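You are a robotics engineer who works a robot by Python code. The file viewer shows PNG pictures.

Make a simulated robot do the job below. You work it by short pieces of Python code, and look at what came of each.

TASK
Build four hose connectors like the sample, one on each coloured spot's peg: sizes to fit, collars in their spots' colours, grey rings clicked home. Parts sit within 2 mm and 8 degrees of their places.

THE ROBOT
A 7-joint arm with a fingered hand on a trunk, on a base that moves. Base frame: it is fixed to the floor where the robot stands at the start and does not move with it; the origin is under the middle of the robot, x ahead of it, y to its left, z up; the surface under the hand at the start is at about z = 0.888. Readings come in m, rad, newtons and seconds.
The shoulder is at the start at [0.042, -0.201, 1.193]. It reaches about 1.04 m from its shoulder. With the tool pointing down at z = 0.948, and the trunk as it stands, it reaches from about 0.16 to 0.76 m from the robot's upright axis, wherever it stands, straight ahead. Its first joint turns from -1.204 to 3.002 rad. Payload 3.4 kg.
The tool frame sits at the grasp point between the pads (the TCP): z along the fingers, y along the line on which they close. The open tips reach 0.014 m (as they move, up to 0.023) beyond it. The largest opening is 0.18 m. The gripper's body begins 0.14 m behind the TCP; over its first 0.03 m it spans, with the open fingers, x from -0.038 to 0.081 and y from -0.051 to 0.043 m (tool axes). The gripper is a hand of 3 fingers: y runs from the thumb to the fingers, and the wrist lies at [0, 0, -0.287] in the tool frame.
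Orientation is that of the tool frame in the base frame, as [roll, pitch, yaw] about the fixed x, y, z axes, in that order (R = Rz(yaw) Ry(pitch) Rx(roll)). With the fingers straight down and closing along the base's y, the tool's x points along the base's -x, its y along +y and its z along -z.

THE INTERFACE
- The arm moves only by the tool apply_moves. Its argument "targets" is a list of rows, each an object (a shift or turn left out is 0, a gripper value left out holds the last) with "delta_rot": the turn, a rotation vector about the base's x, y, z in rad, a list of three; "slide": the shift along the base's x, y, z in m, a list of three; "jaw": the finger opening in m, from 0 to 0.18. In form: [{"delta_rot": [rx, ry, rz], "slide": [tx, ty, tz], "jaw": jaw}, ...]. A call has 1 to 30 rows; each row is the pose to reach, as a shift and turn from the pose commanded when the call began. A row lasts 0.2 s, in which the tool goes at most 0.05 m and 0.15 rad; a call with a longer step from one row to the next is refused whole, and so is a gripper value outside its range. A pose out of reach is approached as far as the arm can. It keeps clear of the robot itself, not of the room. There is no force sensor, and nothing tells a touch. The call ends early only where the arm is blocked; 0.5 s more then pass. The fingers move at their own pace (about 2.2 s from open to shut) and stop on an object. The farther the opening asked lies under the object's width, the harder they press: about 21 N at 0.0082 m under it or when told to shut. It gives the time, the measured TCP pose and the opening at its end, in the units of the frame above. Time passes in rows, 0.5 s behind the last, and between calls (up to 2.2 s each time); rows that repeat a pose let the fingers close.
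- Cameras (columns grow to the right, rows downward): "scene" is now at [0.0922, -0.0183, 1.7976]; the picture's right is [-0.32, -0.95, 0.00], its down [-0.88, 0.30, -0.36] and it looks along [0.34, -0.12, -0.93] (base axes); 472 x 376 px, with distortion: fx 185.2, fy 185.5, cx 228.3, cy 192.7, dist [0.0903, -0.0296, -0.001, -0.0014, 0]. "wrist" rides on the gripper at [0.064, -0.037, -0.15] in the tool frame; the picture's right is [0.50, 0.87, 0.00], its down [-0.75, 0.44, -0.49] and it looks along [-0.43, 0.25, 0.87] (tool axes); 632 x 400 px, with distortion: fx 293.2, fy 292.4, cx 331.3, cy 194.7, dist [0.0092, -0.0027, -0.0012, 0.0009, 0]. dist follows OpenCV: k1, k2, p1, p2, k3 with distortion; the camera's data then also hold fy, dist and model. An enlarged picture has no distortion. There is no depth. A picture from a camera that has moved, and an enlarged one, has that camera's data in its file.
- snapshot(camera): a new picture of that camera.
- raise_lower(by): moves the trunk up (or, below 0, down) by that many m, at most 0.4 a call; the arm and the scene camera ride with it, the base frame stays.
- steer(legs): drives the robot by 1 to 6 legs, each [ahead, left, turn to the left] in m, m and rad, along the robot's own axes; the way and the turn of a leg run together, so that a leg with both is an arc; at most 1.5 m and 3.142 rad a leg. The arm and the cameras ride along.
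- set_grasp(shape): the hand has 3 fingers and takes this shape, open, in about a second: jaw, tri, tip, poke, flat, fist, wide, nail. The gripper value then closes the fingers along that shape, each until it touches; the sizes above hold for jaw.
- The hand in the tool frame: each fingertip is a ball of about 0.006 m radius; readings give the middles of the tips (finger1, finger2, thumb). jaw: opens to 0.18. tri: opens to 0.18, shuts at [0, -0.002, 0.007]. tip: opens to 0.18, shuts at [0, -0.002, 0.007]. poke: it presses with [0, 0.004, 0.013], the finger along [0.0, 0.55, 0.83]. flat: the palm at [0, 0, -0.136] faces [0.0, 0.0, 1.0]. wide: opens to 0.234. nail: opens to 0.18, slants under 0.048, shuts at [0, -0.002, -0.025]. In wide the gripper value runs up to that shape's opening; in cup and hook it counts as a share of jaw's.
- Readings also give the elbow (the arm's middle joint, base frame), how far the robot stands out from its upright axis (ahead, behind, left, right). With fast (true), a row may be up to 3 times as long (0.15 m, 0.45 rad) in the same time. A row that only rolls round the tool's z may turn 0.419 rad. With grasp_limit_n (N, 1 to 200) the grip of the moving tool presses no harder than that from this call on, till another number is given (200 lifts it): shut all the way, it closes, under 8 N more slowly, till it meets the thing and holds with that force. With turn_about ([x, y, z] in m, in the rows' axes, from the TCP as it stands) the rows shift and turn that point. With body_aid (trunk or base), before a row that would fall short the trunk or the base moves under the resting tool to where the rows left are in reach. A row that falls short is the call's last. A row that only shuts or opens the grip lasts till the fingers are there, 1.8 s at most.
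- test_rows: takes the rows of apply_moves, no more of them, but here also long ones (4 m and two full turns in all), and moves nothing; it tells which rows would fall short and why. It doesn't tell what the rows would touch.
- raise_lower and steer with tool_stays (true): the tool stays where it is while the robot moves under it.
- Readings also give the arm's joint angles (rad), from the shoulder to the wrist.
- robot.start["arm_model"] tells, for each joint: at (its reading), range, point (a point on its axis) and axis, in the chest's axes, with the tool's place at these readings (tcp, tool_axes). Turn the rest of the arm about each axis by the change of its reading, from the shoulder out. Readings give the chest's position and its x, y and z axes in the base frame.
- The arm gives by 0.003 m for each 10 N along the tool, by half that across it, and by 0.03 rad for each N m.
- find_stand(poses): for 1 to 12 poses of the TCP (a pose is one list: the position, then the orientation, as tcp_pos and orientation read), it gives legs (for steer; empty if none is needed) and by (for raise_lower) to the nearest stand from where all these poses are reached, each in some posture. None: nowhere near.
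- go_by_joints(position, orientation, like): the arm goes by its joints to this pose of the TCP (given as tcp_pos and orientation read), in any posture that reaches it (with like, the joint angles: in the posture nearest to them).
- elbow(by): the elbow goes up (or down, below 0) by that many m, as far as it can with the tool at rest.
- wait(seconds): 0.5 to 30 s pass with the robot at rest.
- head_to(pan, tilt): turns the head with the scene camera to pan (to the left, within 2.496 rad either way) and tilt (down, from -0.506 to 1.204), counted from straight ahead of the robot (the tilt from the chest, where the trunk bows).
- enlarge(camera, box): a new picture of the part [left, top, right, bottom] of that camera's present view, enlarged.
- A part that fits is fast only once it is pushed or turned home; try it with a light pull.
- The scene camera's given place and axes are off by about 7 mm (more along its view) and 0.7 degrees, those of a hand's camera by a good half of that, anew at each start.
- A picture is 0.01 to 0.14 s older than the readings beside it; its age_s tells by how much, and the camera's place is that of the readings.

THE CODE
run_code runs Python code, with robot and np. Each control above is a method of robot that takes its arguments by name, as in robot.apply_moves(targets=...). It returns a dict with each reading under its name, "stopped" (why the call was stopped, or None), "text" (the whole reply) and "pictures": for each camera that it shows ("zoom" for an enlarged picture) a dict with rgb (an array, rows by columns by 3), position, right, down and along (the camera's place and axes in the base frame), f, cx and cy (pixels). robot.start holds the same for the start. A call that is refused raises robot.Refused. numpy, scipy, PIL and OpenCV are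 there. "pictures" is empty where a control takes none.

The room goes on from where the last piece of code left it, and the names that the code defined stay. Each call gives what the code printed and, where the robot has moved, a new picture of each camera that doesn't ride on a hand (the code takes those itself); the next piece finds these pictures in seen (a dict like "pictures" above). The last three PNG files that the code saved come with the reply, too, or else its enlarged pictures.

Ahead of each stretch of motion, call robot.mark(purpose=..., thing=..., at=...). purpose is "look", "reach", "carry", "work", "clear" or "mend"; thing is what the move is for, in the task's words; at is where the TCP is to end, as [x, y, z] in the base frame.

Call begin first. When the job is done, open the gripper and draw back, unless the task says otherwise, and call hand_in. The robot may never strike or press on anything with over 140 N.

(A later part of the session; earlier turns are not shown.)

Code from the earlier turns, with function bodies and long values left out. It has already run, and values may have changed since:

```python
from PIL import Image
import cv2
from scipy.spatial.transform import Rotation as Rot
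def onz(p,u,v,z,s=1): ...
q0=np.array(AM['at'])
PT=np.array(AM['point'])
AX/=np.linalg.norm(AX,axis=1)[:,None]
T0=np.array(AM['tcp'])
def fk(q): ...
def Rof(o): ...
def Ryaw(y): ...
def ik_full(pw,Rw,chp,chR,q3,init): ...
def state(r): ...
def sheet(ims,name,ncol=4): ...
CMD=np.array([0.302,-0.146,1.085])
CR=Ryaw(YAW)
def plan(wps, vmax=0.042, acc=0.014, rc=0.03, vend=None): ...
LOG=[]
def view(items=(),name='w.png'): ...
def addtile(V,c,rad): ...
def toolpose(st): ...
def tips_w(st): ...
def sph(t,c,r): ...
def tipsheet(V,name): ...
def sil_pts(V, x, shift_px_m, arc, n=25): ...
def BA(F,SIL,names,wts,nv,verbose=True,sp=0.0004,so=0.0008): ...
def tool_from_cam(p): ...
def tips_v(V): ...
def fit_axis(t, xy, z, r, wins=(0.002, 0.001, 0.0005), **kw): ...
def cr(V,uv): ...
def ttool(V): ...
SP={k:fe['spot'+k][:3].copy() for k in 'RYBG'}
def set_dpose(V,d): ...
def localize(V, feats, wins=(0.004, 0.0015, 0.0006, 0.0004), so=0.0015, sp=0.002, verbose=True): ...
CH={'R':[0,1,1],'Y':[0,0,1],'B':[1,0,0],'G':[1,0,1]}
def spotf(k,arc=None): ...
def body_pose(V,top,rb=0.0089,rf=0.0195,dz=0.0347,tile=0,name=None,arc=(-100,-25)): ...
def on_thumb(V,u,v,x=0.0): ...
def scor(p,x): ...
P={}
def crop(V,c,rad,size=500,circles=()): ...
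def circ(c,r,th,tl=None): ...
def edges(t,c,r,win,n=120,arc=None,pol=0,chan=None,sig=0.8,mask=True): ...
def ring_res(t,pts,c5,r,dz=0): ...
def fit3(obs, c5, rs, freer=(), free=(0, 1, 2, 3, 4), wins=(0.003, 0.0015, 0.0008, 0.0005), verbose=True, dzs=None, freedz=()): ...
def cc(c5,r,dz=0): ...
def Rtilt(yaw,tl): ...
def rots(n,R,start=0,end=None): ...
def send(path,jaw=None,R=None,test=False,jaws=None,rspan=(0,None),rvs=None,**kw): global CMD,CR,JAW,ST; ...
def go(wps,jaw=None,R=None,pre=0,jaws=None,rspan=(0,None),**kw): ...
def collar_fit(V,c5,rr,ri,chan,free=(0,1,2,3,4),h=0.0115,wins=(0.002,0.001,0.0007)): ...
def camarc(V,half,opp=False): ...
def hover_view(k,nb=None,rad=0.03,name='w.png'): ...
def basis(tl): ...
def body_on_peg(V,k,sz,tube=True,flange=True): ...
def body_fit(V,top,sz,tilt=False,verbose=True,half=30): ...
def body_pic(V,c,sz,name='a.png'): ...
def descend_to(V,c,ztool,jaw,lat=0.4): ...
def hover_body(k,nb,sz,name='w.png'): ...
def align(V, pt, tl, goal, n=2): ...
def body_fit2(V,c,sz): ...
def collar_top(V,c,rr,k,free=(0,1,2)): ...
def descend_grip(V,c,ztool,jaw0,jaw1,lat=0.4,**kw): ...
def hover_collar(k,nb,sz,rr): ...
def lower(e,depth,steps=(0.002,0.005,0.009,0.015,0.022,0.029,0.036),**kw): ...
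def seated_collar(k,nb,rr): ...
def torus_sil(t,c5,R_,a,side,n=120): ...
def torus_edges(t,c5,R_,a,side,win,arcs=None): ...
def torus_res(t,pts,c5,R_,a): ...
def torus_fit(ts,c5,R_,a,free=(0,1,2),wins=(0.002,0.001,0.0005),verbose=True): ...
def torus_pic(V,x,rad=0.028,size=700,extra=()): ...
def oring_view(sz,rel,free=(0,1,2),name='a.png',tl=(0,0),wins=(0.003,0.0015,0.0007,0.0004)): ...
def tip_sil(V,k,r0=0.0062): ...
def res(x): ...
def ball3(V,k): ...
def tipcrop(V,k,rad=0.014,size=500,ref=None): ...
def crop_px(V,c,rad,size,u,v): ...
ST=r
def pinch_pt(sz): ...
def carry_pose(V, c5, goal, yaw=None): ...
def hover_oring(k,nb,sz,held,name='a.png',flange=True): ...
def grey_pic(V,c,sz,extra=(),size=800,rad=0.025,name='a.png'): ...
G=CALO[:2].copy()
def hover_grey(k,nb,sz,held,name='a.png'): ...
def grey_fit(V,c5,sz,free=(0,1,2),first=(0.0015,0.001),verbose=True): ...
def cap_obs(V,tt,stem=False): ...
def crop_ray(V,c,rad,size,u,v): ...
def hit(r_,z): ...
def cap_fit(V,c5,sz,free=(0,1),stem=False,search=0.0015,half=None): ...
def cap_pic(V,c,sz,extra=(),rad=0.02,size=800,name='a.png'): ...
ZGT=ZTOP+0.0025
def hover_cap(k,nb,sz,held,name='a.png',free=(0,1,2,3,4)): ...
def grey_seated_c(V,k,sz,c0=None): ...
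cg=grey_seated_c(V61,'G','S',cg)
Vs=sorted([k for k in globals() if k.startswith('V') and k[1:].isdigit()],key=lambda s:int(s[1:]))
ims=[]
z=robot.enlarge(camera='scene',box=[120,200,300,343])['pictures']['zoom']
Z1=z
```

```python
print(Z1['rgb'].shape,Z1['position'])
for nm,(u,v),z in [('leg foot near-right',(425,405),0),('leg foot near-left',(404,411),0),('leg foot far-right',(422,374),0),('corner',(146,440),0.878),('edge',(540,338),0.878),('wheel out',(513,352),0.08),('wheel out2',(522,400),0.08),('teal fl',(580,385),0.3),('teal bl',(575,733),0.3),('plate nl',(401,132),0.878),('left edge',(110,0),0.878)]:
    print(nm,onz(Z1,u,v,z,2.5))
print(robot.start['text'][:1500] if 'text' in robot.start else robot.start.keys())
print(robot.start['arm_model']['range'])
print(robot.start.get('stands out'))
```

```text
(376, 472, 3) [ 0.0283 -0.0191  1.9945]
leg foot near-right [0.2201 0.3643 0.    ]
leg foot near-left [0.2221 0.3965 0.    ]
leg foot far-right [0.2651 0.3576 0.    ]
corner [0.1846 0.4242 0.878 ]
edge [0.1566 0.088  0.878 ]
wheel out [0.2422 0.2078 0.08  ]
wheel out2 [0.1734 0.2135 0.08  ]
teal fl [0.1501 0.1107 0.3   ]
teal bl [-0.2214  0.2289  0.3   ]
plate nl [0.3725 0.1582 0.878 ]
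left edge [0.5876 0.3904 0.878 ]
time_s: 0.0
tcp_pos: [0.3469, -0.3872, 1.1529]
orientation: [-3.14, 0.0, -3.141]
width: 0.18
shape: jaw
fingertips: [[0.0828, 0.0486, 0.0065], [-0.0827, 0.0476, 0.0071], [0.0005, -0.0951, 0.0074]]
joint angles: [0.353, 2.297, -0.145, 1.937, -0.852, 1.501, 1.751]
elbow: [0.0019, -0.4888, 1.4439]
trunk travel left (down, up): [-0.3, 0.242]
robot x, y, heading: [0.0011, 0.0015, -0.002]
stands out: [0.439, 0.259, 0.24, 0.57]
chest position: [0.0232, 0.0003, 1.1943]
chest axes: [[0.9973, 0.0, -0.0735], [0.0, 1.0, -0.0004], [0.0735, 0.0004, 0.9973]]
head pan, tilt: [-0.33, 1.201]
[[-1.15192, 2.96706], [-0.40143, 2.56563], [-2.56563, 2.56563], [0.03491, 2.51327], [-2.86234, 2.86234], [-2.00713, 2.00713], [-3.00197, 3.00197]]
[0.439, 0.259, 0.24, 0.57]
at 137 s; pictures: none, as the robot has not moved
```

```python
z=robot.enlarge(camera='scene',box=[188,235,248,283])['pictures']['zoom']; Z2=z
im=cv2.resize(z['rgb'],None,fx=2.5,fy=2.5,interpolation=cv2.INTER_CUBIC)
im=(255*(im/255.)**0.6).astype(np.uint8)
Image.fromarray(im).save('a.png')
print(sorted([s_['stands out'][0] for c_,s_ in LOG if 'stands out' in s_])[:8])
print(PT,AX,q0,T0)
p,R,pts,axs=fk(np.array(ST['joint angles'])); print(p,pts)
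```

```text
[0.321, 0.321, 0.322, 0.322, 0.323, 0.325, 0.327, 0.327]
[[ 0.0183 -0.1265 -0.0006]
 [ 0.0183 -0.2015 -0.0006]
 [-0.0083 -0.2878  0.0713]
 [-0.0392 -0.4924  0.2467]
 [ 0.0769 -0.4956  0.2685]
 [ 0.3027 -0.3872  0.2683]
 [ 0.3068 -0.3872  0.2135]] [[ 0.     -1.     -0.0004]
 [-0.9382  0.0001 -0.3461]
 [-0.2298 -0.748   0.6226]
 [-0.1213  0.6568  0.7443]
 [ 0.9839  0.1785  0.0028]
 [-0.1784  0.9839 -0.0131]
 [ 0.0743  0.0002 -0.9972]] [ 0.352   2.2969 -0.1443  1.9368 -0.8526  1.5005  1.7509] [ 0.324  -0.3872 -0.0181]
[ 0.2285 -0.3794 -0.416 ] [[ 0.0183 -0.1265 -0.0006]
 [ 0.0183 -0.2015 -0.0006]
 [-0.0024 -0.3145  0.0104]
 [-0.0228 -0.5848  0.0215]
 [ 0.0787 -0.5556 -0.0316]
 [ 0.2274 -0.379  -0.1288]
 [ 0.2276 -0.3791 -0.1837]]
at 137 s; pictures: a.png
```

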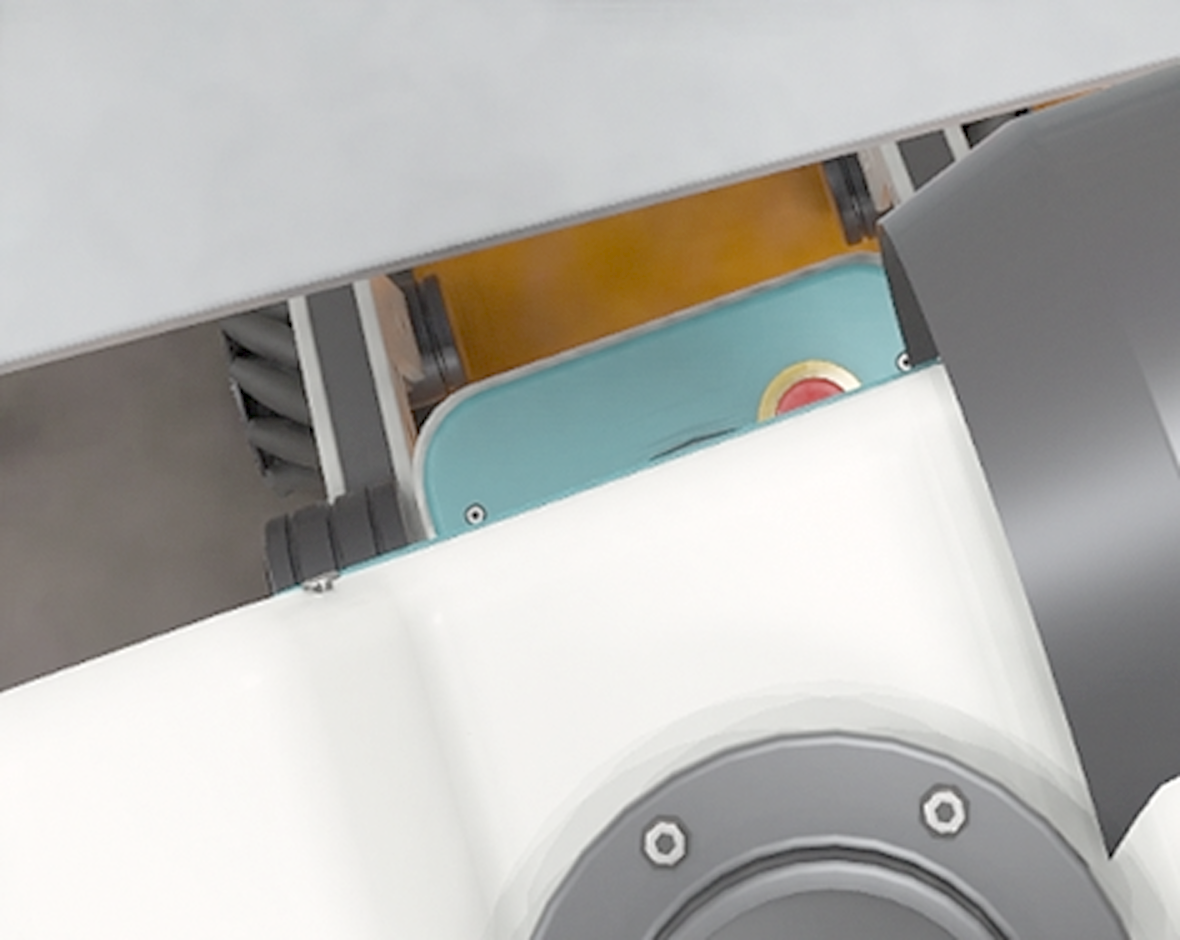

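```python
robot.mark(purpose='clear',thing='small brass cap on the green connector',at=[float(a) for a in CMD+[0,0,0.04]])
c0=CMD.copy()
r=send([c0+[0,0,0.0003],c0+[0,0,0.001]],jaws=[0.032,0.032])
V62=view([(CMD+[0,0,-0.015],0.03),(SP['G'],0.04),(SP['B'],0.04)],name=None)
localize(V62,[(SP['G'],0.030,dict(pol=1,chan=CH['G'],arc=camarc(V62,85)),0.0003),spotf('B')])
c=cap_fit(V62,np.r_[cg[:2],ZGT-0.011,0,0],'S',free=(0,1,2))
print((c[:3]-cg[:3])*1000)
cap_pic(V62,c,'S',rad=0.028,size=800)
bl=np.array([0.554,-0.293,0.944])
print(send(plan([CMD+[0,0,0.04],[0.5,-0.30,1.01],np.r_[bl[:2],0.985]]),jaw=0.046,test=True))
print(send(plan([CMD+[0,0,0.04],np.r_[SP['B'][:2],1.01],np.r_[SP['B'][:2],0.945]]),test=True))
```

```text
t 138.4 tcp [0.2289, -0.3801, 0.9758] err mm [-0.3 -1.6 -0.6] rot [-0.002  0.001  0.004] w 0.0317 q [ 1.08  1.78 -1.56  2.3  -1.83  1.16  0.79] 
dpose [ 1.31 -0.84 -1.26 -0.9   0.07 -0.08] sd [0.32 0.27 0.29 1.3  1.41 0.67] [(112, 0.044), (98, 0.052)]
c [ 0.2296 -0.3765  0.9428] tilt deg [0. 0.] r [4.9 8.  7.5] dz [ 0. 11. 21.] med 0.069 n [108, 120, 64]
foot in tool [-3.1948  0.7693 32.9073] axis [0.0262 0.142 ]
[ -0.9495   2.7025 -16.9399]
every row is in reach
every row is in reach
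at 138 s; pictures: scene, a.png
```

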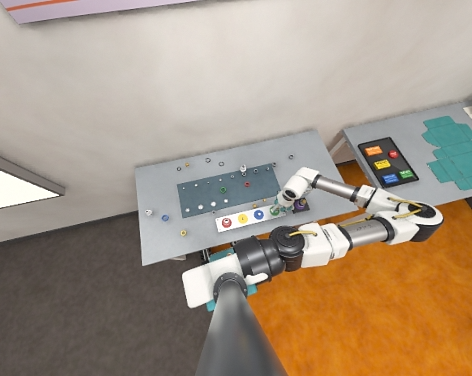

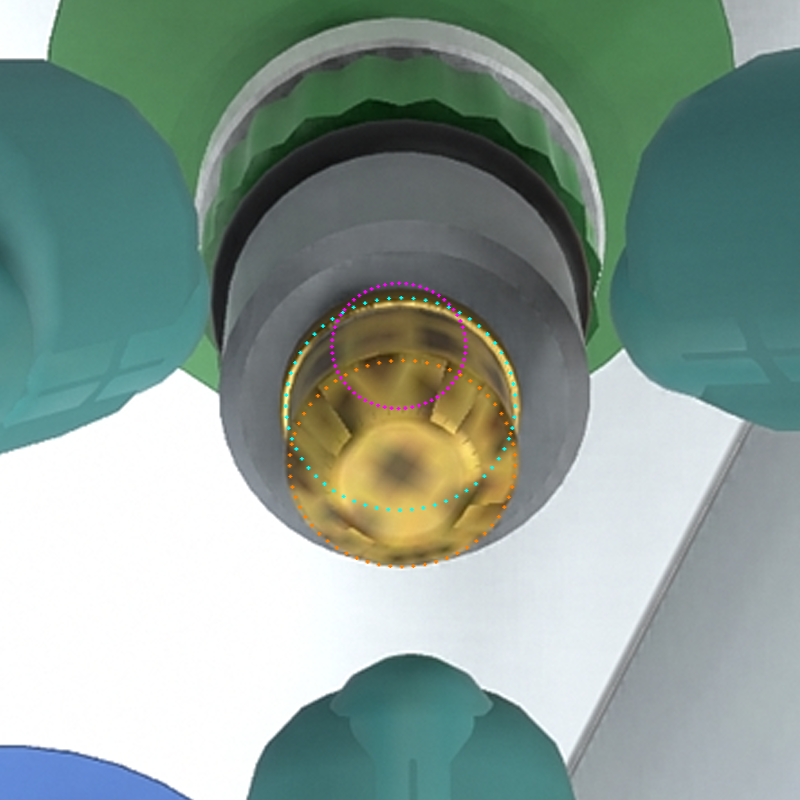

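```python
robot.mark(purpose='reach',thing='large body for the blue peg',at=[0.554,-0.293,0.934])
r=go([CMD+[0,0,0.035],[0.50,-0.302,1.005],np.r_[bl[:2]+[0.0008,-0.0008],0.978]],jaw=0.044,R=Ryaw(1.2))
V63=view([(np.r_[bl[:2],0.935],0.032)],name='w.png')
c=body_fit(V63,bl,'L',tilt=True); body_pic(V63,c,'L')
```

```text
t 141.3 tcp [0.5554, -0.2944, 0.9766] err mm [ 0.6 -0.6 -1.4] rot [-0.005  0.005  0.005] w 0.0442 q [ 1.26  0.94 -1.44  1.45 -1.74  1.43  0.87] 
c [ 0.5514 -0.293   0.9451] tilt deg [-0.1  0.1] r [ 9.  12.5 19.5] dz [  0.   -1.5 -34.7] med 0.038 n [120, 73, 120]
top in tool [-0.162   2.1894 32.0223]
at 141 s; pictures: scene, w.png, a.png
```

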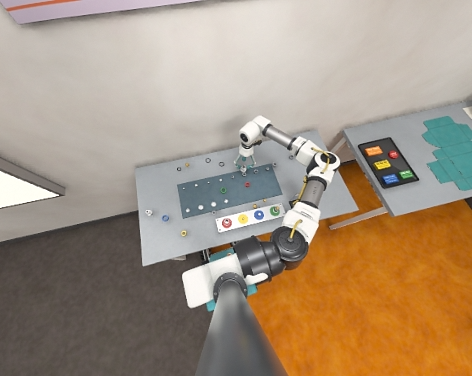

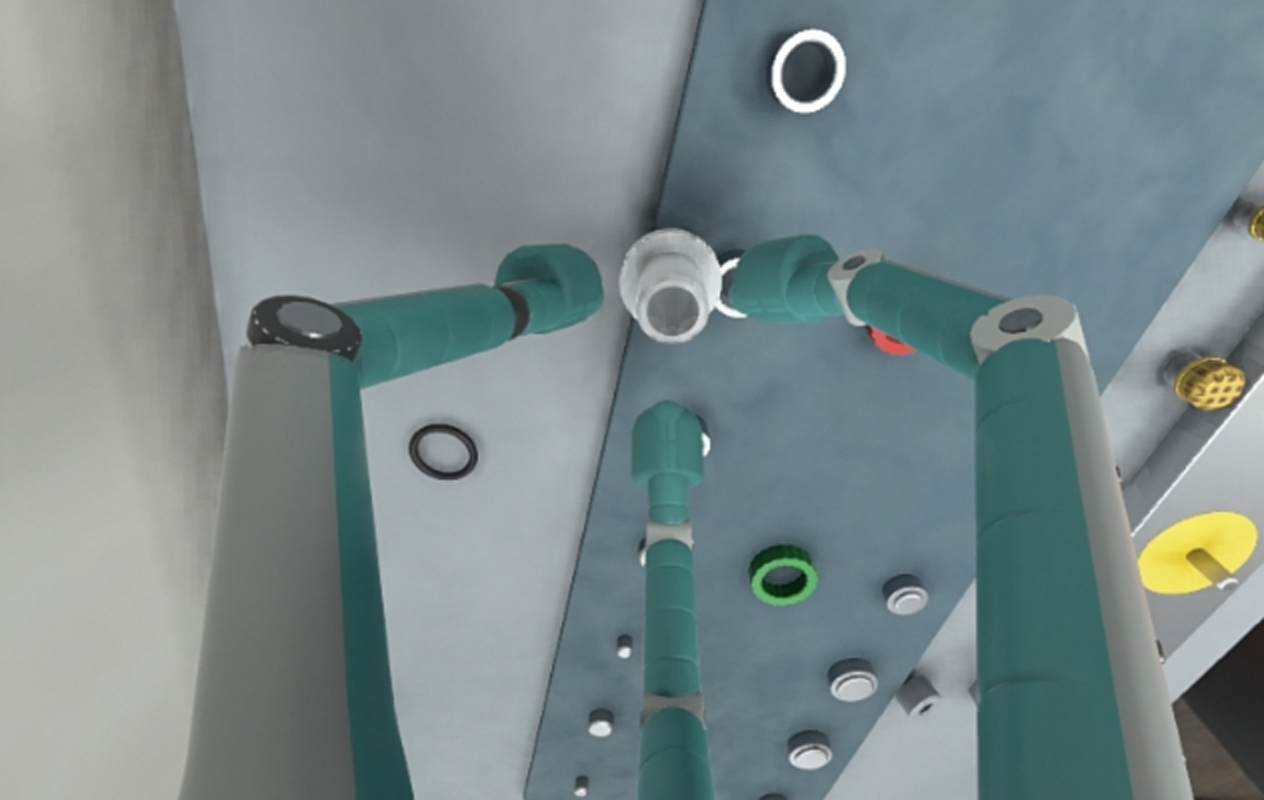

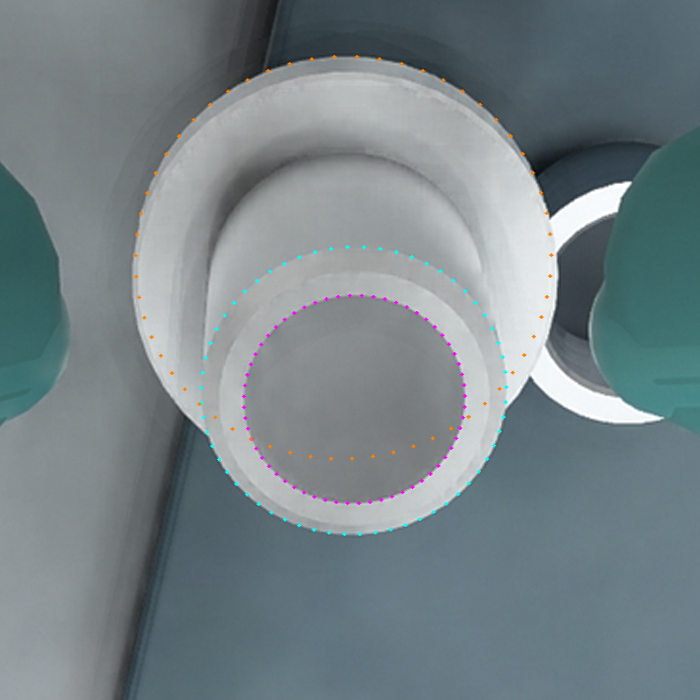

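```python
r=descend_grip(V63,c,-0.010,0.036,0.018)
V64=view([(CMD+[0,0,0.0],0.03)],name=None)
t,R=ttool(V64); c=body_fit(V64,t+R@np.r_[G,-0.010],'L',tilt=True); body_pic(V64,c,'L')
```

```text
t 145.0 tcp [0.5524, -0.2932, 0.9356] err mm [-0.3  1.  -0.4] rot [ 0.002  0.002 -0.003] w 0.0234 q [ 1.22  0.93 -1.48  1.41 -1.75  1.35  0.87] 
c [ 0.5513 -0.2929  0.9459] tilt deg [-1.6  0.2] r [ 9.  12.5 19.5] dz [  0.   -1.5 -34.7] med 0.03 n [120, 75, 118]
top in tool [  0.0252   1.6218 -10.2829]
at 145 s; pictures: scene, a.png
```

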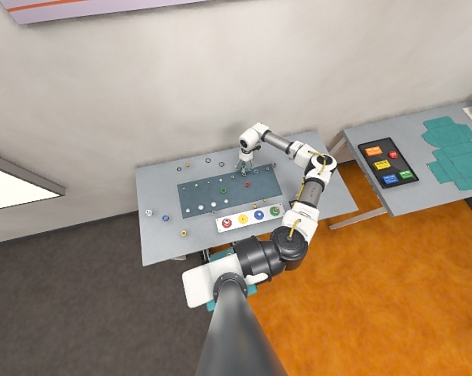

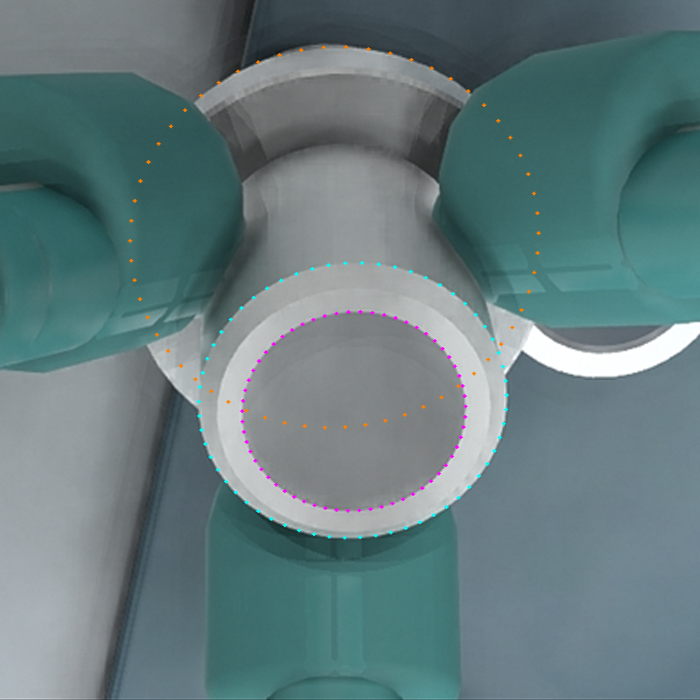

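```python
tg,Rn=carry_pose(V64,c,np.r_[SP['B'][:2],0.926+0.0584],yaw=1.3)
print(tg)
robot.mark(purpose='carry',thing='large body to the blue peg',at=[float(a) for a in tg-[0,0,0.027]])
r=go([CMD+[0,0,0.05],tg+[0.03,0,0.014],tg],R=Rn,rspan=(1,-1))
V65,c,foot=hover_body('B','Y','L')
c=body_fit2(V65,c,'L'); foot=c[:3]-basis(c[3:])[:,2]*0.0584; print('foot-peg',(foot-SP['B'])*1000)
```

```text
[ 0.2394 -0.2803  0.9741]
t 148.1 tcp [0.2392, -0.2813, 0.9743] err mm [-0.2 -1.   0.2] rot [ 0.002  0.002 -0.001] w 0.0232 q [ 1.09  1.48 -1.54  2.39 -1.91  1.31  1.22] 
dpose [ 0.96 -0.98 -0.55 -0.96 -0.   -0.53] sd [0.32 0.27 0.31 1.32 1.41 0.7 ] [(115, 0.047), (87, 0.057)]
tool [ 0.2391 -0.2811  0.9738] cmd [ 0.2394 -0.2803  0.9741] [ 0.0037  0.0024 -0.003 ]
c [ 0.2382 -0.2813  0.9838] tilt deg [ 1.1 -0.8] r [ 9.  12.5 19.5] dz [  0.   -1.5 -34.7] med 0.034 n [120, 74, 120]
top in tool [ 0.3735  1.1262 -9.9996]
foot-peg [-0.9329 -0.5231 26.5802] top-peg [ 0.1394 -1.3782 84.964 ]
c [ 0.2383 -0.2814  0.984 ] tilt deg [ 0.8 -0.6] r [ 9.  12.5 12.3] dz [  0.   -1.5 -58.4] med 0.034 n [120, 74, 76]
foot-peg [-0.61  -0.887 26.782]
at 148 s; pictures: scene, w.png, a.png
```

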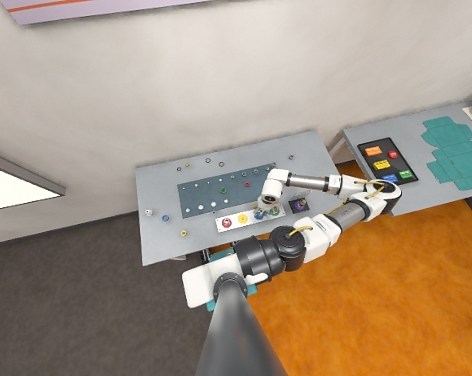

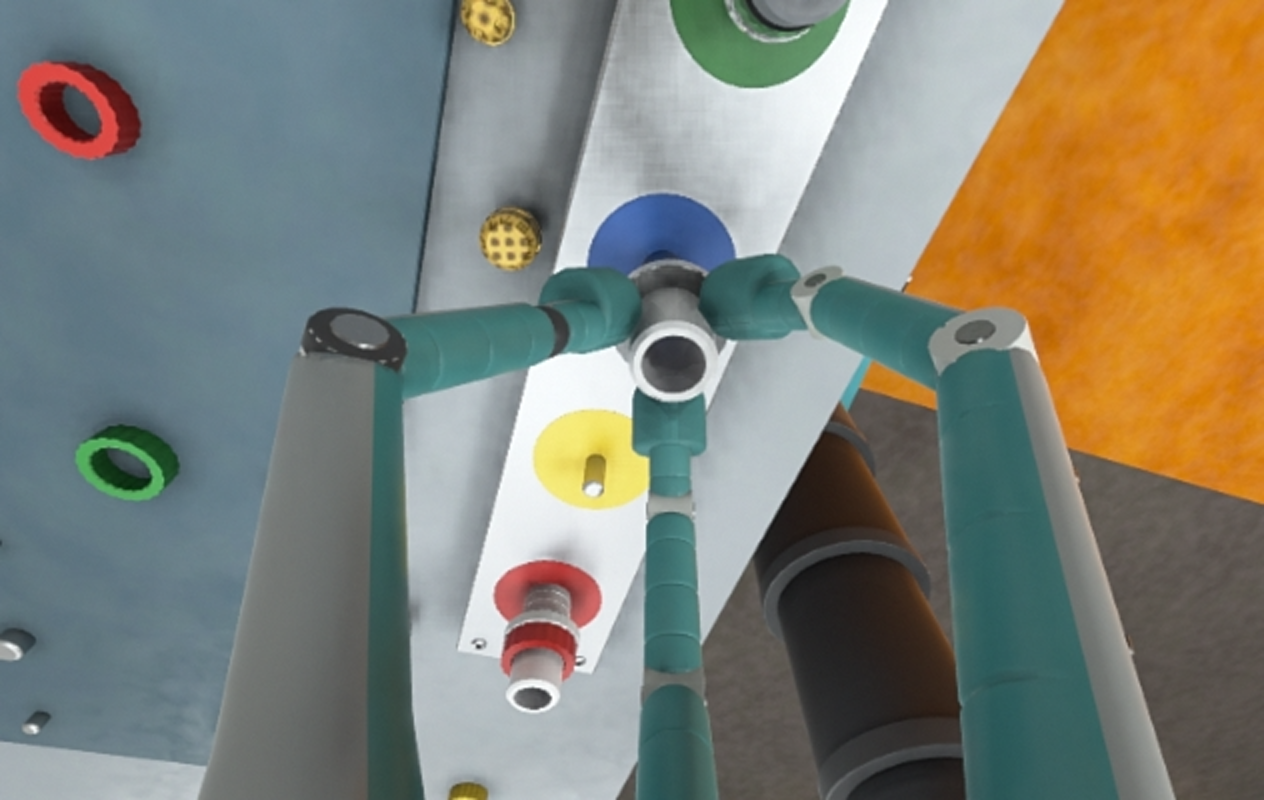

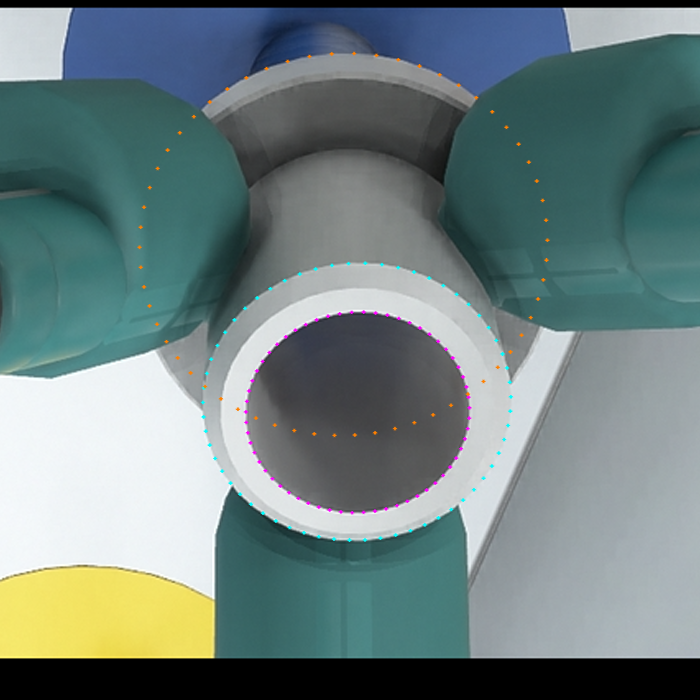

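```python
r=lower(np.array([-0.0007,-0.0008,0]),0.0265,steps=(0.002,0.005,0.009,0.015,0.021))
V66,c,foot=hover_body('B','Y','L',name=None)
```

```text
t 150.0 tcp [0.2399, -0.2795, 0.9485] err mm [-0.2 -0.   0.9] rot [ 0.002  0.002 -0.001] w 0.0231 q [ 1.05  1.44 -1.57  2.35 -1.96  1.27  1.24] 
dpose [ 1.52 -0.95 -0.05 -0.86 -0.13  0.  ] sd [0.29 0.24 0.32 1.35 1.4  0.74] [(97, 0.044), (80, 0.059)]
tool [ 0.2404 -0.2799  0.9481] cmd [ 0.2401 -0.2795  0.9476] [ 0.0039  0.0046 -0.0034]
c [ 0.2397 -0.2798  0.9582] tilt deg [ 1.7 -0.6] r [ 9.  12.5 19.5] dz [  0.   -1.5 -34.7] med 0.033 n [120, 68, 120]
top in tool [  0.1743   0.9874 -10.0237]
foot-peg [-0.0898  0.6388  0.972 ] top-peg [ 1.6241  0.0421 59.3438]
at 150 s; pictures: scene, a.png
```

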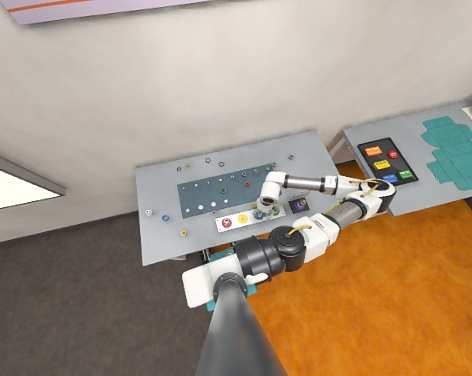

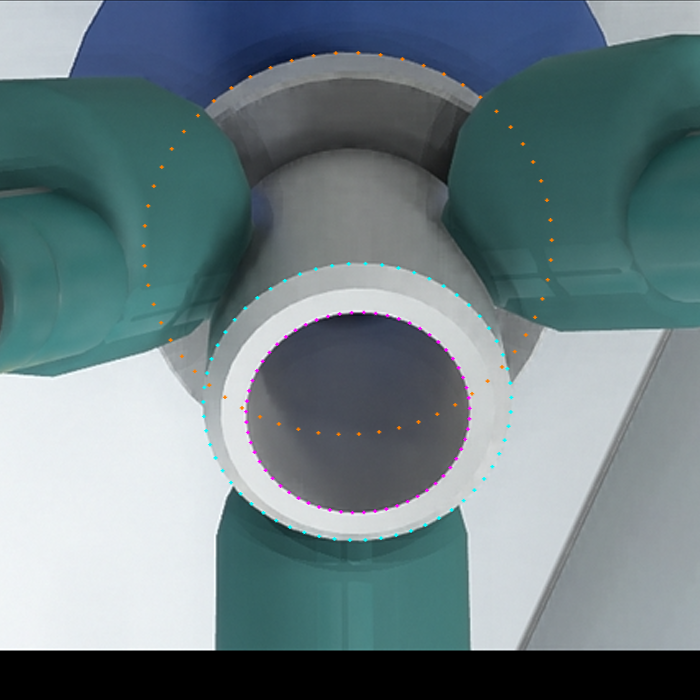

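```python
RNG=np.array(robot.start['arm_model']['range'])
def study(bx,by,th,poses,q3s=(-2.3,-1.9,-1.5,-1.1,-0.7,-0.3)):
    chp=np.array([bx,by,1.392]); chR=Rot.from_rotvec([0,0,th]).as_matrix()
    print('shoulder',chp+chR@np.array([0.0183,-0.2015,0]))
    for nm,p,yaw in poses:
        print(nm,'yaw',yaw)
        for q3 in q3s:
            best=None
            for init in ([1.1,1.5,2.0,-1.8,1.3,1.0],[0.5,2.1,1.6,-1.0,1.4,0],[1.5,0.8,1.2,-1.8,1.3,-1.5],[0.3,1.5,0.8,-1.0,1.3,0],[1.0,2.3,2.0,-1.8,1.2,-1.5]):
                q=ik_full(np.array(p),Ryaw(yaw),chp,chR,q3,np.array(init))
                if q is None: continue
                q=(q+np.pi)%(2*np.pi)-np.pi
                m=np.minimum(q-RNG[:,0],RNG[:,1]-q).min()
                if q[5]>0 and q[3]>0 and (best is None or m>best[0]): best=(m,q)
            if best is not None and best[0]>0:
                el=chp+chR@fk(best[1])[2][3]
                print('   ',np.round(best[1],2),'margin',round(best[0],2),'elbow',np.round(el,2))
poses=[('bodyS2',(0.4556,0.336,0.93),2.2),('yellowS',(0.2775,0.175,0.893),2.2),('pegY',(0.2454,-0.18,0.975),1.9),('pegB',(0.238,-0.28,0.98),1.9),('pegR',(0.2527,-0.08,0.98),1.9),
('oL2',(0.711,-0.0945,0.894),0.7),('oL2',(0.711,-0.0945,0.894),4.3),('corner',(0.195,0.41,0.89),0.707),('corner',(0.195,0.41,0.89),3.85),('pegB',(0.238,-0.28,0.98),3.85)]
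study(-0.138,0.143,np.radians(60),poses)
```

```text
shoulder [0.0457 0.0581 1.392 ]
bodyS2 yaw 2.2
    [ 1.76  1.18 -2.3   1.56 -1.48  1.02  0.75] margin 0.27 elbow [0.43 0.03 1.4 ]
    [ 1.47  1.24 -1.9   1.56 -1.6   1.14  0.75] margin 0.67 elbow [0.43 0.01 1.37]
    [ 1.16  1.25 -1.5   1.56 -1.7   1.25  0.74] margin 0.76 elbow [0.42 0.   1.33]
    [ 0.85  1.23 -1.1   1.57 -1.8   1.36  0.72] margin 0.65 elbow [ 0.41 -0.01  1.3 ]
    [ 0.57  1.16 -0.7   1.57 -1.92  1.49  0.68] margin 0.52 elbow [ 0.4  -0.01  1.26]
    [ 0.35  0.99 -0.3   1.59 -2.11  1.67  0.6 ] margin 0.33 elbow [ 0.37 -0.01  1.2 ]
yellowS yaw 2.2
    [ 1.62  1.54 -2.3   2.22 -2.03  1.04  1.22] margin 0.27 elbow [ 0.4  -0.1   1.37]
    [ 1.22  1.55 -1.9   2.22 -2.03  1.05  1.21] margin 0.29 elbow [ 0.39 -0.11  1.37]
    [ 0.83  1.55 -1.5   2.22 -2.03  1.06  1.21] margin 0.29 elbow [ 0.39 -0.11  1.37]
    [ 0.43  1.55 -1.1   2.22 -2.03  1.07  1.2 ] margin 0.29 elbow [ 0.39 -0.11  1.36]
    [ 0.04  1.54 -0.7   2.22 -2.03  1.08  1.2 ] margin 0.29 elbow [ 0.39 -0.11  1.36]
    [-0.35  1.52 -0.3   2.22 -2.04  1.1   1.18] margin 0.29 elbow [ 0.39 -0.12  1.35]
pegY yaw 1.9
pegB yaw 1.9
    [-1.05  2.01 -1.5   2.35  1.82  1.03 -2.82] margin 0.1 elbow [ 0.42 -0.02  1.46]
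pegR yaw 1.9
    [ 0.76  2.41 -1.9   2.37 -1.8   0.53  0.7 ] margin 0.14 elbow [ 0.19 -0.25  1.58]
    [ 0.08  2.29 -1.5   2.42 -2.31  0.19  1.51] margin 0.09 elbow [ 0.31 -0.11  1.62]
oL2 yaw 0.7
    [ 1.2   1.51 -2.3   0.64 -0.57  0.99  0.74] margin 0.27 elbow [ 0.4  -0.1   1.35]
    [ 0.86  1.51 -1.9   0.62 -0.65  1.01  0.75] margin 0.59 elbow [ 0.39 -0.1   1.35]
    [ 0.53  1.51 -1.5   0.61 -0.72  1.03  0.77] margin 0.58 elbow [ 0.39 -0.11  1.34]
    [ 0.21  1.5  -1.1   0.6  -0.81  1.05  0.79] margin 0.56 elbow [ 0.39 -0.11  1.34]
    [-0.06  1.47 -0.7   0.58 -0.95  1.09  0.81] margin 0.55 elbow [ 0.39 -0.11  1.33]
    [-0.22  1.4  -0.3   0.56 -1.2   1.16  0.83] margin 0.52 elbow [ 0.38 -0.12  1.31]
oL2 yaw 4.3
    [ 1.2   1.51 -2.3   0.64 -0.57  0.99 -2.86] margin 0.14 elbow [ 0.4  -0.1   1.35]
    [ 0.86  1.51 -1.9   0.62 -0.65  1.01 -2.85] margin 0.15 elbow [ 0.39 -0.1   1.35]
    [ 0.53  1.51 -1.5   0.61 -0.72  1.03 -2.83] margin 0.17 elbow [ 0.39 -0.11  1.34]
    [ 0.21  1.5  -1.1   0.6  -0.81  1.05 -2.82] margin 0.19 elbow [ 0.39 -0.11  1.34]
    [-0.06  1.47 -0.7   0.58 -0.95  1.09 -2.79] margin 0.21 elbow [ 0.39 -0.11  1.33]
    [-0.22  1.4  -0.3   0.56 -1.2   1.16 -2.77] margin 0.24 elbow [ 0.38 -0.12  1.31]
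corner yaw 0.707
    [ 1.06  0.86 -1.5   1.89 -1.99  1.37  2.96] margin 0.04 elbow [0.4  0.13 1.26]
    [ 0.75  0.83 -1.1   1.9  -2.12  1.57  2.85] margin 0.15 elbow [0.38 0.1  1.19]
    [ 0.45  0.69 -0.7   1.92 -2.31  1.78  2.69] margin 0.23 elbow [0.32 0.08 1.12]
corner yaw 3.85
    [ 1.66  0.69 -2.3   1.87 -1.72  0.91 -0.02] margin 0.27 elbow [0.4  0.22 1.4 ]
    [ 1.37  0.82 -1.9   1.88 -1.86  1.17 -0.09] margin 0.64 elbow [0.41 0.17 1.32]
    [ 1.06  0.87 -1.5   1.89 -1.99  1.37 -0.18] margin 0.63 elbow [0.4  0.13 1.26]
    [ 0.75  0.83 -1.1   1.9  -2.12  1.57 -0.29] margin 0.44 elbow [0.38 0.1  1.19]
    [ 0.45  0.69 -0.7   1.92 -2.31  1.78 -0.46] margin 0.23 elbow [0.32 0.08 1.12]
pegB yaw 3.85
    [-1.05  2.01 -1.5   2.35  1.82  1.03  1.51] margin 0.1 elbow [ 0.42 -0.02  1.46]
at 150 s; pictures: none, as the robot has not moved
```

```python
SH=np.array([0.0183,-0.2015,0])
p_,R_,pts_,ax_=fk(np.array(ST['joint angles']))
LU=np.linalg.norm(pts_[3]-pts_[1]); LF=np.linalg.norm(pts_[5]-pts_[3]); print(LU,LF)
# which elbow postures has the arm picked so far?
for c_,s_ in LOG[::3]:
    if 'elbow' in s_:
        q=np.array(s_['joint angles']); print(np.round(c_,2),np.round(q,2),'elbow',s_['elbow'])
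```

```text
0.3861168037875612 0.35734331591916174
[0.26 0.07 0.98] [ 1.16  0.28 -1.54  2.08 -1.96  1.68  1.85] elbow [0.3691, -0.2789, 1.2458]
[ 0.25 -0.08  0.98] [ 1.14  0.74 -1.57  2.35 -2.    1.59  1.69] elbow [0.2973, -0.4359, 1.2671]
[ 0.25 -0.08  0.95] [ 1.11  0.74 -1.62  2.32 -2.06  1.55  1.68] elbow [0.2952, -0.4346, 1.2589]
[ 0.58 -0.22  0.9 ] [ 1.19  0.54 -1.44  0.87 -1.68  1.56  1.28] elbow [0.3417, -0.3736, 1.2662]
[ 0.25 -0.08  0.94] [ 1.06  0.75 -1.57  2.31 -2.07  1.57  2.52] elbow [0.2858, -0.4395, 1.2471]
[ 0.65 -0.25  0.93] [ 1.22  0.63 -1.39  0.99 -1.79  1.39  1.31] elbow [0.3307, -0.3979, 1.2849]
[ 0.23 -0.38  0.97] [ 1.05  1.78 -1.57  2.26 -1.8   1.11  1.48] elbow [-0.0198, -0.5843, 1.4173]
[ 0.39 -0.63  0.94] [ 0.96  1.52 -1.41  1.32 -1.48  1.14  0.73] elbow [0.066, -0.5846, 1.37]
[ 0.23 -0.38  0.94] [ 0.89  1.72 -1.48  2.25 -1.88  1.06  1.58] elbow [0.0036, -0.5865, 1.4139]
[ 0.64 -0.17  0.93] [ 1.19  0.53 -1.32  1.04 -1.88  1.45  1.45] elbow [0.3488, -0.3684, 1.2709]
[ 0.64 -0.17  0.86] [ 1.11  0.47 -1.33  0.91 -1.91  1.34  1.4 ] elbow [0.3412, -0.3488, 1.2412]
[ 0.65 -0.18  0.85] [ 1.12  0.46 -1.33  0.88 -1.91  1.33  1.37] elbow [0.3472, -0.3459, 1.244]
[ 0.65 -0.18  0.86] [ 1.12  0.47 -1.33  0.88 -1.9   1.34  1.37] elbow [0.3446, -0.3482, 1.2429]
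[ 0.65 -0.17  0.92] [ 1.19  0.52 -1.32  1.   -1.88  1.44  1.42] elbow [0.3486, -0.3637, 1.2689]
[ 0.65 -0.17  0.89] [ 1.16  0.49 -1.32  0.93 -1.89  1.39  1.39] elbow [0.3479, -0.354, 1.257]
[0.53 0.11 0.94] [ 1.24  0.17 -1.6   1.58 -2.34  1.46  1.55] elbow [0.3846, -0.2362, 1.267]
[0.55 0.11 0.92] [ 1.21  0.13 -1.59  1.45 -2.33  1.46  1.6 ] elbow [0.3815, -0.2204, 1.2589]
[ 0.24 -0.38  0.96] [ 1.05  1.74 -1.59  2.22 -1.8   1.09  0.74] elbow [-0.0066, -0.586, 1.4073]
[ 0.23 -0.38  0.98] [ 1.15  1.75 -1.62  2.23 -1.76  1.2   0.72] elbow [-0.0143, -0.5859, 1.4098]
[ 0.23 -0.38  0.95] [ 1.12  1.74 -1.65  2.25 -1.83  1.12  0.77] elbow [-0.0112, -0.5874, 1.4087]
[ 0.44 -0.58  0.94] [ 1.07  1.4  -1.43  1.3  -1.55  1.2   0.09] elbow [0.1058, -0.577, 1.3541]
[ 0.23 -0.38  0.99] [ 1.1   1.8  -1.54  2.31 -1.79  1.19  0.76] elbow [-0.0283, -0.582, 1.4182]
[ 0.23 -0.38  0.98] [ 1.08  1.78 -1.56  2.3  -1.83  1.16  0.79] elbow [-0.0222, -0.583, 1.4154]
[ 0.24 -0.28  0.97] [ 1.09  1.48 -1.54  2.39 -1.91  1.31  1.22] elbow [0.0808, -0.5811, 1.3648]
at 150 s; pictures: none, as the robot has not moved
```

```python
robot.mark(purpose='clear',thing='large body on the blue peg',at=[float(a) for a in np.r_[CMD[:2],1.03]])
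c0=CMD.copy()
path=np.vstack([[c0-[0,0,0.0004]],plan([c0+[0,0,0.04],c0+[0.025,0,0.085]])])
r=send(path,jaw=0.042)
def drive(goals):
    # goals: list of world (x,y,heading); each leg is an arc in the robot's own axes
    global CMD,CR,ST
    x,y,h=ST['robot x, y, heading']; x0,y0,h0=x,y,h; legs=[]
    for gx,gy,gh in goals:
        d=np.array([gx-x,gy-y]); dh=gh-h
        a=h+dh/2; k=1 if abs(dh)<1e-6 else (dh/2)/np.sin(dh/2)
        l=np.array([[np.cos(a),np.sin(a)],[-np.sin(a),np.cos(a)]])@d*k
        legs.append([float(l[0]),float(l[1]),float(dh)]); x,y,h=gx,gy,gh
    print(legs)
    r=robot.steer(legs=legs); ST=r
    x1,y1,h1=r['robot x, y, heading']; Rz=Rot.from_rotvec([0,0,h1-h0]).as_matrix()
    CMD=np.array([x1,y1,0])+Rz@(CMD-np.array([x0,y0,0])); CR=Rz@CR
    LOG.append((CMD.copy(),state(r)))
    print('t',r['time_s'],'base',r['robot x, y, heading'],'tcp',r['tcp_pos'],'cmd',CMD,'stands out',r['stands out'],'STOP',r['stopped'])
    return r
robot.mark(purpose='reach',thing='small body for the yellow peg (base moves left)',at=[0.4556,0.336,0.927])
r=drive([(-0.115,0.03,np.radians(22))])
z=robot.enlarge(camera='scene',box=[140,190,300,318])['pictures']['zoom']; Z3=z
im=cv2.resize(z['rgb'],None,fx=2.5,fy=2.5,interpolation=cv2.INTER_CUBIC)
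Image.fromarray((255*(im/255.)**0.7).astype(np.uint8)).save('a.png')
```

```text
t 152.5 tcp [0.2634, -0.282, 1.0316] err mm [-1.7 -2.5 -1. ] rot [ 0.004  0.001 -0.001] w 0.0424 q [ 1.17  1.48 -1.42  2.38 -1.74  1.44  1.18] 
[[-0.10925585456164968, 0.050332592397646495, 0.3859724354387525]]
t 154.6 base [-0.1195, 0.0249, 0.388] tcp [0.2353, -0.1336, 1.0327] cmd [ 0.2315 -0.1346  1.0326] stands out [0.378, 0.283, 0.271, 0.658] STOP None
at 155 s; pictures: scene, a.png
```

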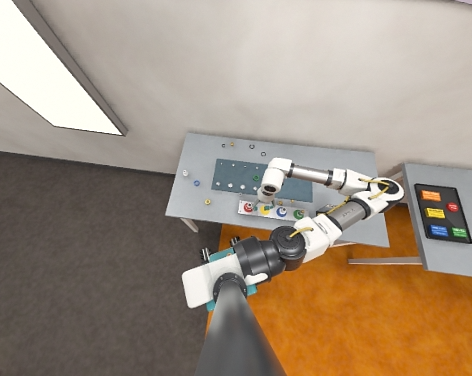

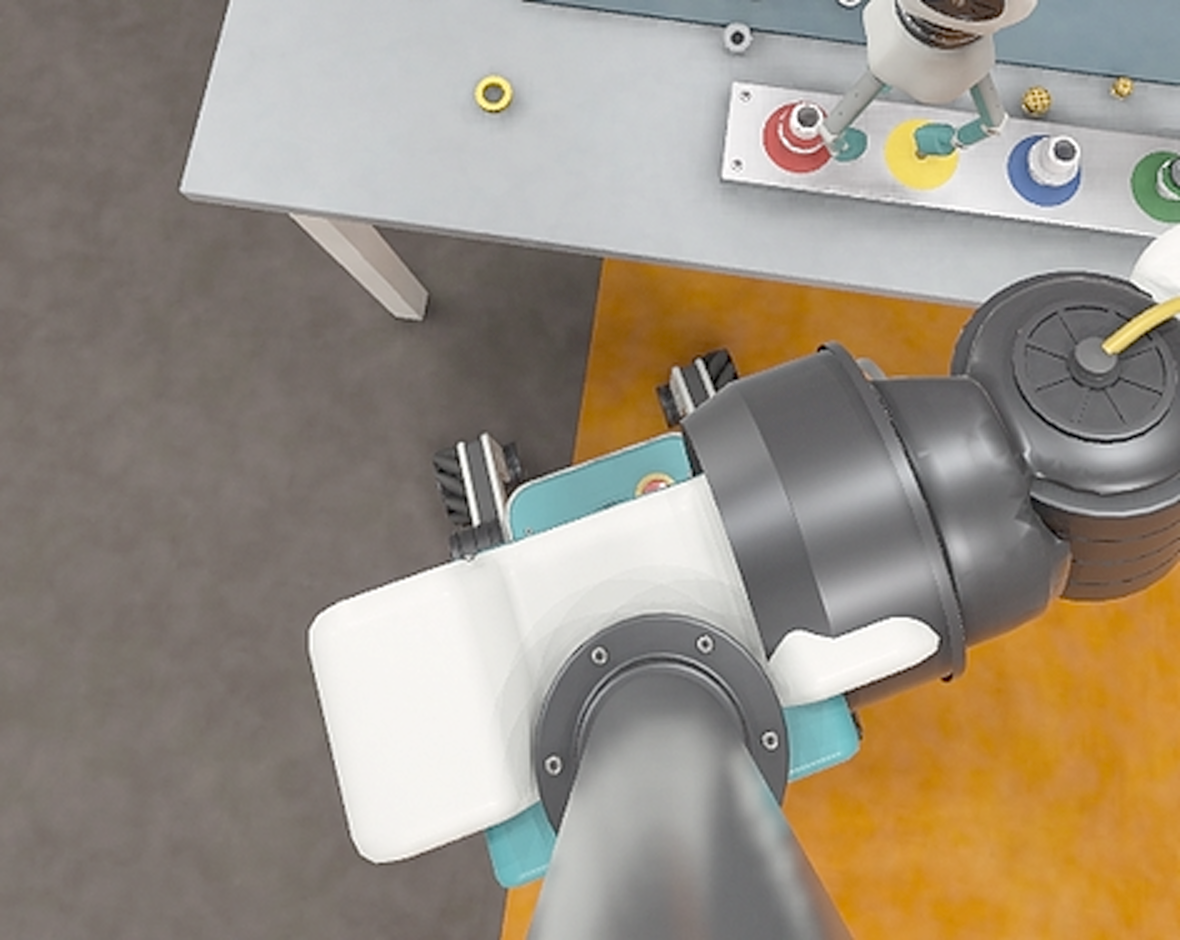

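```python
bx,by,bh=ST['robot x, y, heading']; Rb=np.array([[np.cos(bh),np.sin(bh)],[-np.sin(bh),np.cos(bh)]])
for nm,(u,v),z in [('leg nr',(423,320),0),('leg nl',(395,316),0),('leg fr',(429,294),0),('L wheel front out',(434,456),0.06),('L frame front in',(490,433),0.1),('L motor',(520,445),0.06),('R wheel front out',(730,349),0.06),('R motor',(657,387),0.06),('teal front',(600,460),0.25)]:
    X=onz(Z3,u,v,z,2.5); print(nm,X,'base axes',Rb@(X[:2]-[bx,by]))
gx,gy,gh=-0.05,0.225,bh
for X in [(0.22,0.36),(0.222,0.397)]: print(Rb@(np.array(X)-[gx,gy]))
shB=np.array([gx,gy,0])+Rot.from_rotvec([0,0,gh]).as_matrix()@SH; print(shB)
for k,X in dict(oL1=(0.651,-0.173),oL2=(0.711,-0.0945),oS1=(0.7056,0.1075),R=SP['R'][:2],Y=SP['Y'][:2],B=SP['B'][:2],yel=(0.2775,0.175),grey=(0.3394,-0.0255),corner=(0.195,0.41),capA=(0.71,0.046),greyL1=(0.532,-0.51)).items():
    d=np.array(X)-shB[:2]; print(k,round(np.linalg.norm(d),3),round(np.arctan2(d[1],d[0])-gh,2))
```

```text
leg nr [0.2231 0.3617 0.    ] base axes [0.4446 0.1821]
leg nl [0.2265 0.4023 0.    ] base axes [0.4631 0.2184]
leg fr [0.2605 0.3573 0.    ] base axes [0.4775 0.164 ]
L wheel front out [0.0357 0.3161 0.06  ] base axes [0.2538 0.2108]
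L frame front in [0.0664 0.2395 0.1   ] base axes [0.2533 0.1283]
L motor [0.0562 0.2025 0.06  ] base axes [0.2298 0.0979]
R wheel front out [ 0.1986 -0.0742  0.06  ] base axes [ 0.257  -0.2121]
R motor [0.1422 0.0231 0.06  ] base axes [ 0.2416 -0.1006]
teal front [0.0314 0.0867 0.25  ] base axes [0.1631 0.0001]
[0.301  0.0228]
[0.3169 0.0563]
[0.0432 0.0454 0.    ]
oL1 0.646 -0.73
oL2 0.682 -0.59
oS1 0.665 -0.29
R 0.244 -0.93
Y 0.303 -1.23
B 0.379 -1.42
yel 0.268 0.12
grey 0.305 -0.62
corner 0.395 0.79
capA 0.667 -0.39
greyL1 0.74 -1.24
at 155 s; pictures: none, as the robot has not moved
```

```python
r=drive([(-0.042,0.226,0.345)])
print(r['joint angles'],r['chest position'],r['chest axes'])
CMD=np.array(r['tcp_pos']); 
print(Rot.from_matrix(Rof(r['orientation'])@CR.T).as_rotvec(), np.arctan2(*(-CR[:2,0])[::-1]))
def testseq(seq):
    rows=[]; 
    for p,yaw in seq:
        cur=np.arctan2(*(-CR[:2,0])[::-1])
        rows.append({'slide':[float(a) for a in np.array(p)-CMD],'delta_rot':[0,0,float(yaw-cur)]})
    print(robot.test_rows(targets=rows)['text'].split('\n')[0][:400])
testseq([((0.4556,0.336,0.93),1.65),((0.2454,-0.18,1.0),1.5),((0.2454,-0.18,0.943),1.5),((0.2775,0.175,0.89),1.65),((0.401,0.259,0.89),1.65),((0.238,-0.28,1.0),1.3),((0.238,-0.28,0.94),1.3),((0.2527,-0.08,1.0),1.3),((0.2527,-0.08,0.95),1.3)])
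testseq([((0.711,-0.0945,0.93),0.7),((0.711,-0.0945,0.893),0.7),((0.66,0.0,0.893),0.7),((0.65,0.22,0.893),0.7),((0.19,0.415,0.889),0.707)])
testseq([((0.711,-0.0945,0.93),0.7),((0.711,-0.0945,0.893),0.7),((0.66,0.0,0.893),0.7),((0.65,0.22,0.893),0.7),((0.4,0.32,0.893),2.4),((0.19,0.415,0.889),3.85),((0.2527,-0.08,0.98),3.0)])
```

```text
[[0.14442834214035666, 0.15998459747032692, -0.04300000000000004]]
t 156.9 base [-0.0407, 0.2275, 0.342] tcp [0.3041, 0.0557, 1.0321] cmd [0.3026 0.052  1.0326] stands out [0.378, 0.287, 0.27, 0.653] STOP None
[1.171, 1.48, -1.415, 2.381, -1.745, 1.443, 1.183] [-0.0365, 0.2319, 1.3947] [[0.9422, 0.3351, -0.0031], [-0.3351, 0.9422, -0.0011], [0.0025, 0.002, 1.0]]
[ 0.0021  0.0032 -0.0054] 1.6440000000000001
every row is in reach
every row is in reach
every row is in reach
at 157 s; pictures: scene
```

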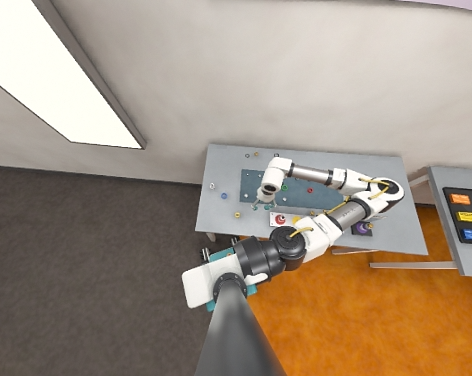

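```python
bs=P['bodyS2'].copy()
r=go([[0.44,0.31,1.0],np.r_[bs[:2],0.972]],jaw=0.036,R=Ryaw(1.65))
V67=view([(np.r_[bs[:2],0.93],0.032)],name='w.png')
c=body_fit(V67,bs,'S',tilt=True); body_pic(V67,c,'S')
```

```text
t 159.6 tcp [0.4538, 0.333, 0.9714] err mm [-1.8 -3.3 -0.6] rot [-0.002  0.    -0.001] w 0.0368 q [ 1.22  0.59 -1.42  1.62 -1.86  1.53  1.28] 
c [0.4554 0.3367 0.9379] tilt deg [-0.1 -0. ] r [ 5.5  9.  16. ] dz [  0.   -1.5 -34.7] med 0.036 n [120, 101, 120]
top in tool [ 0.6235 -3.5332 34.8359]
at 160 s; pictures: scene, w.png, a.png
```

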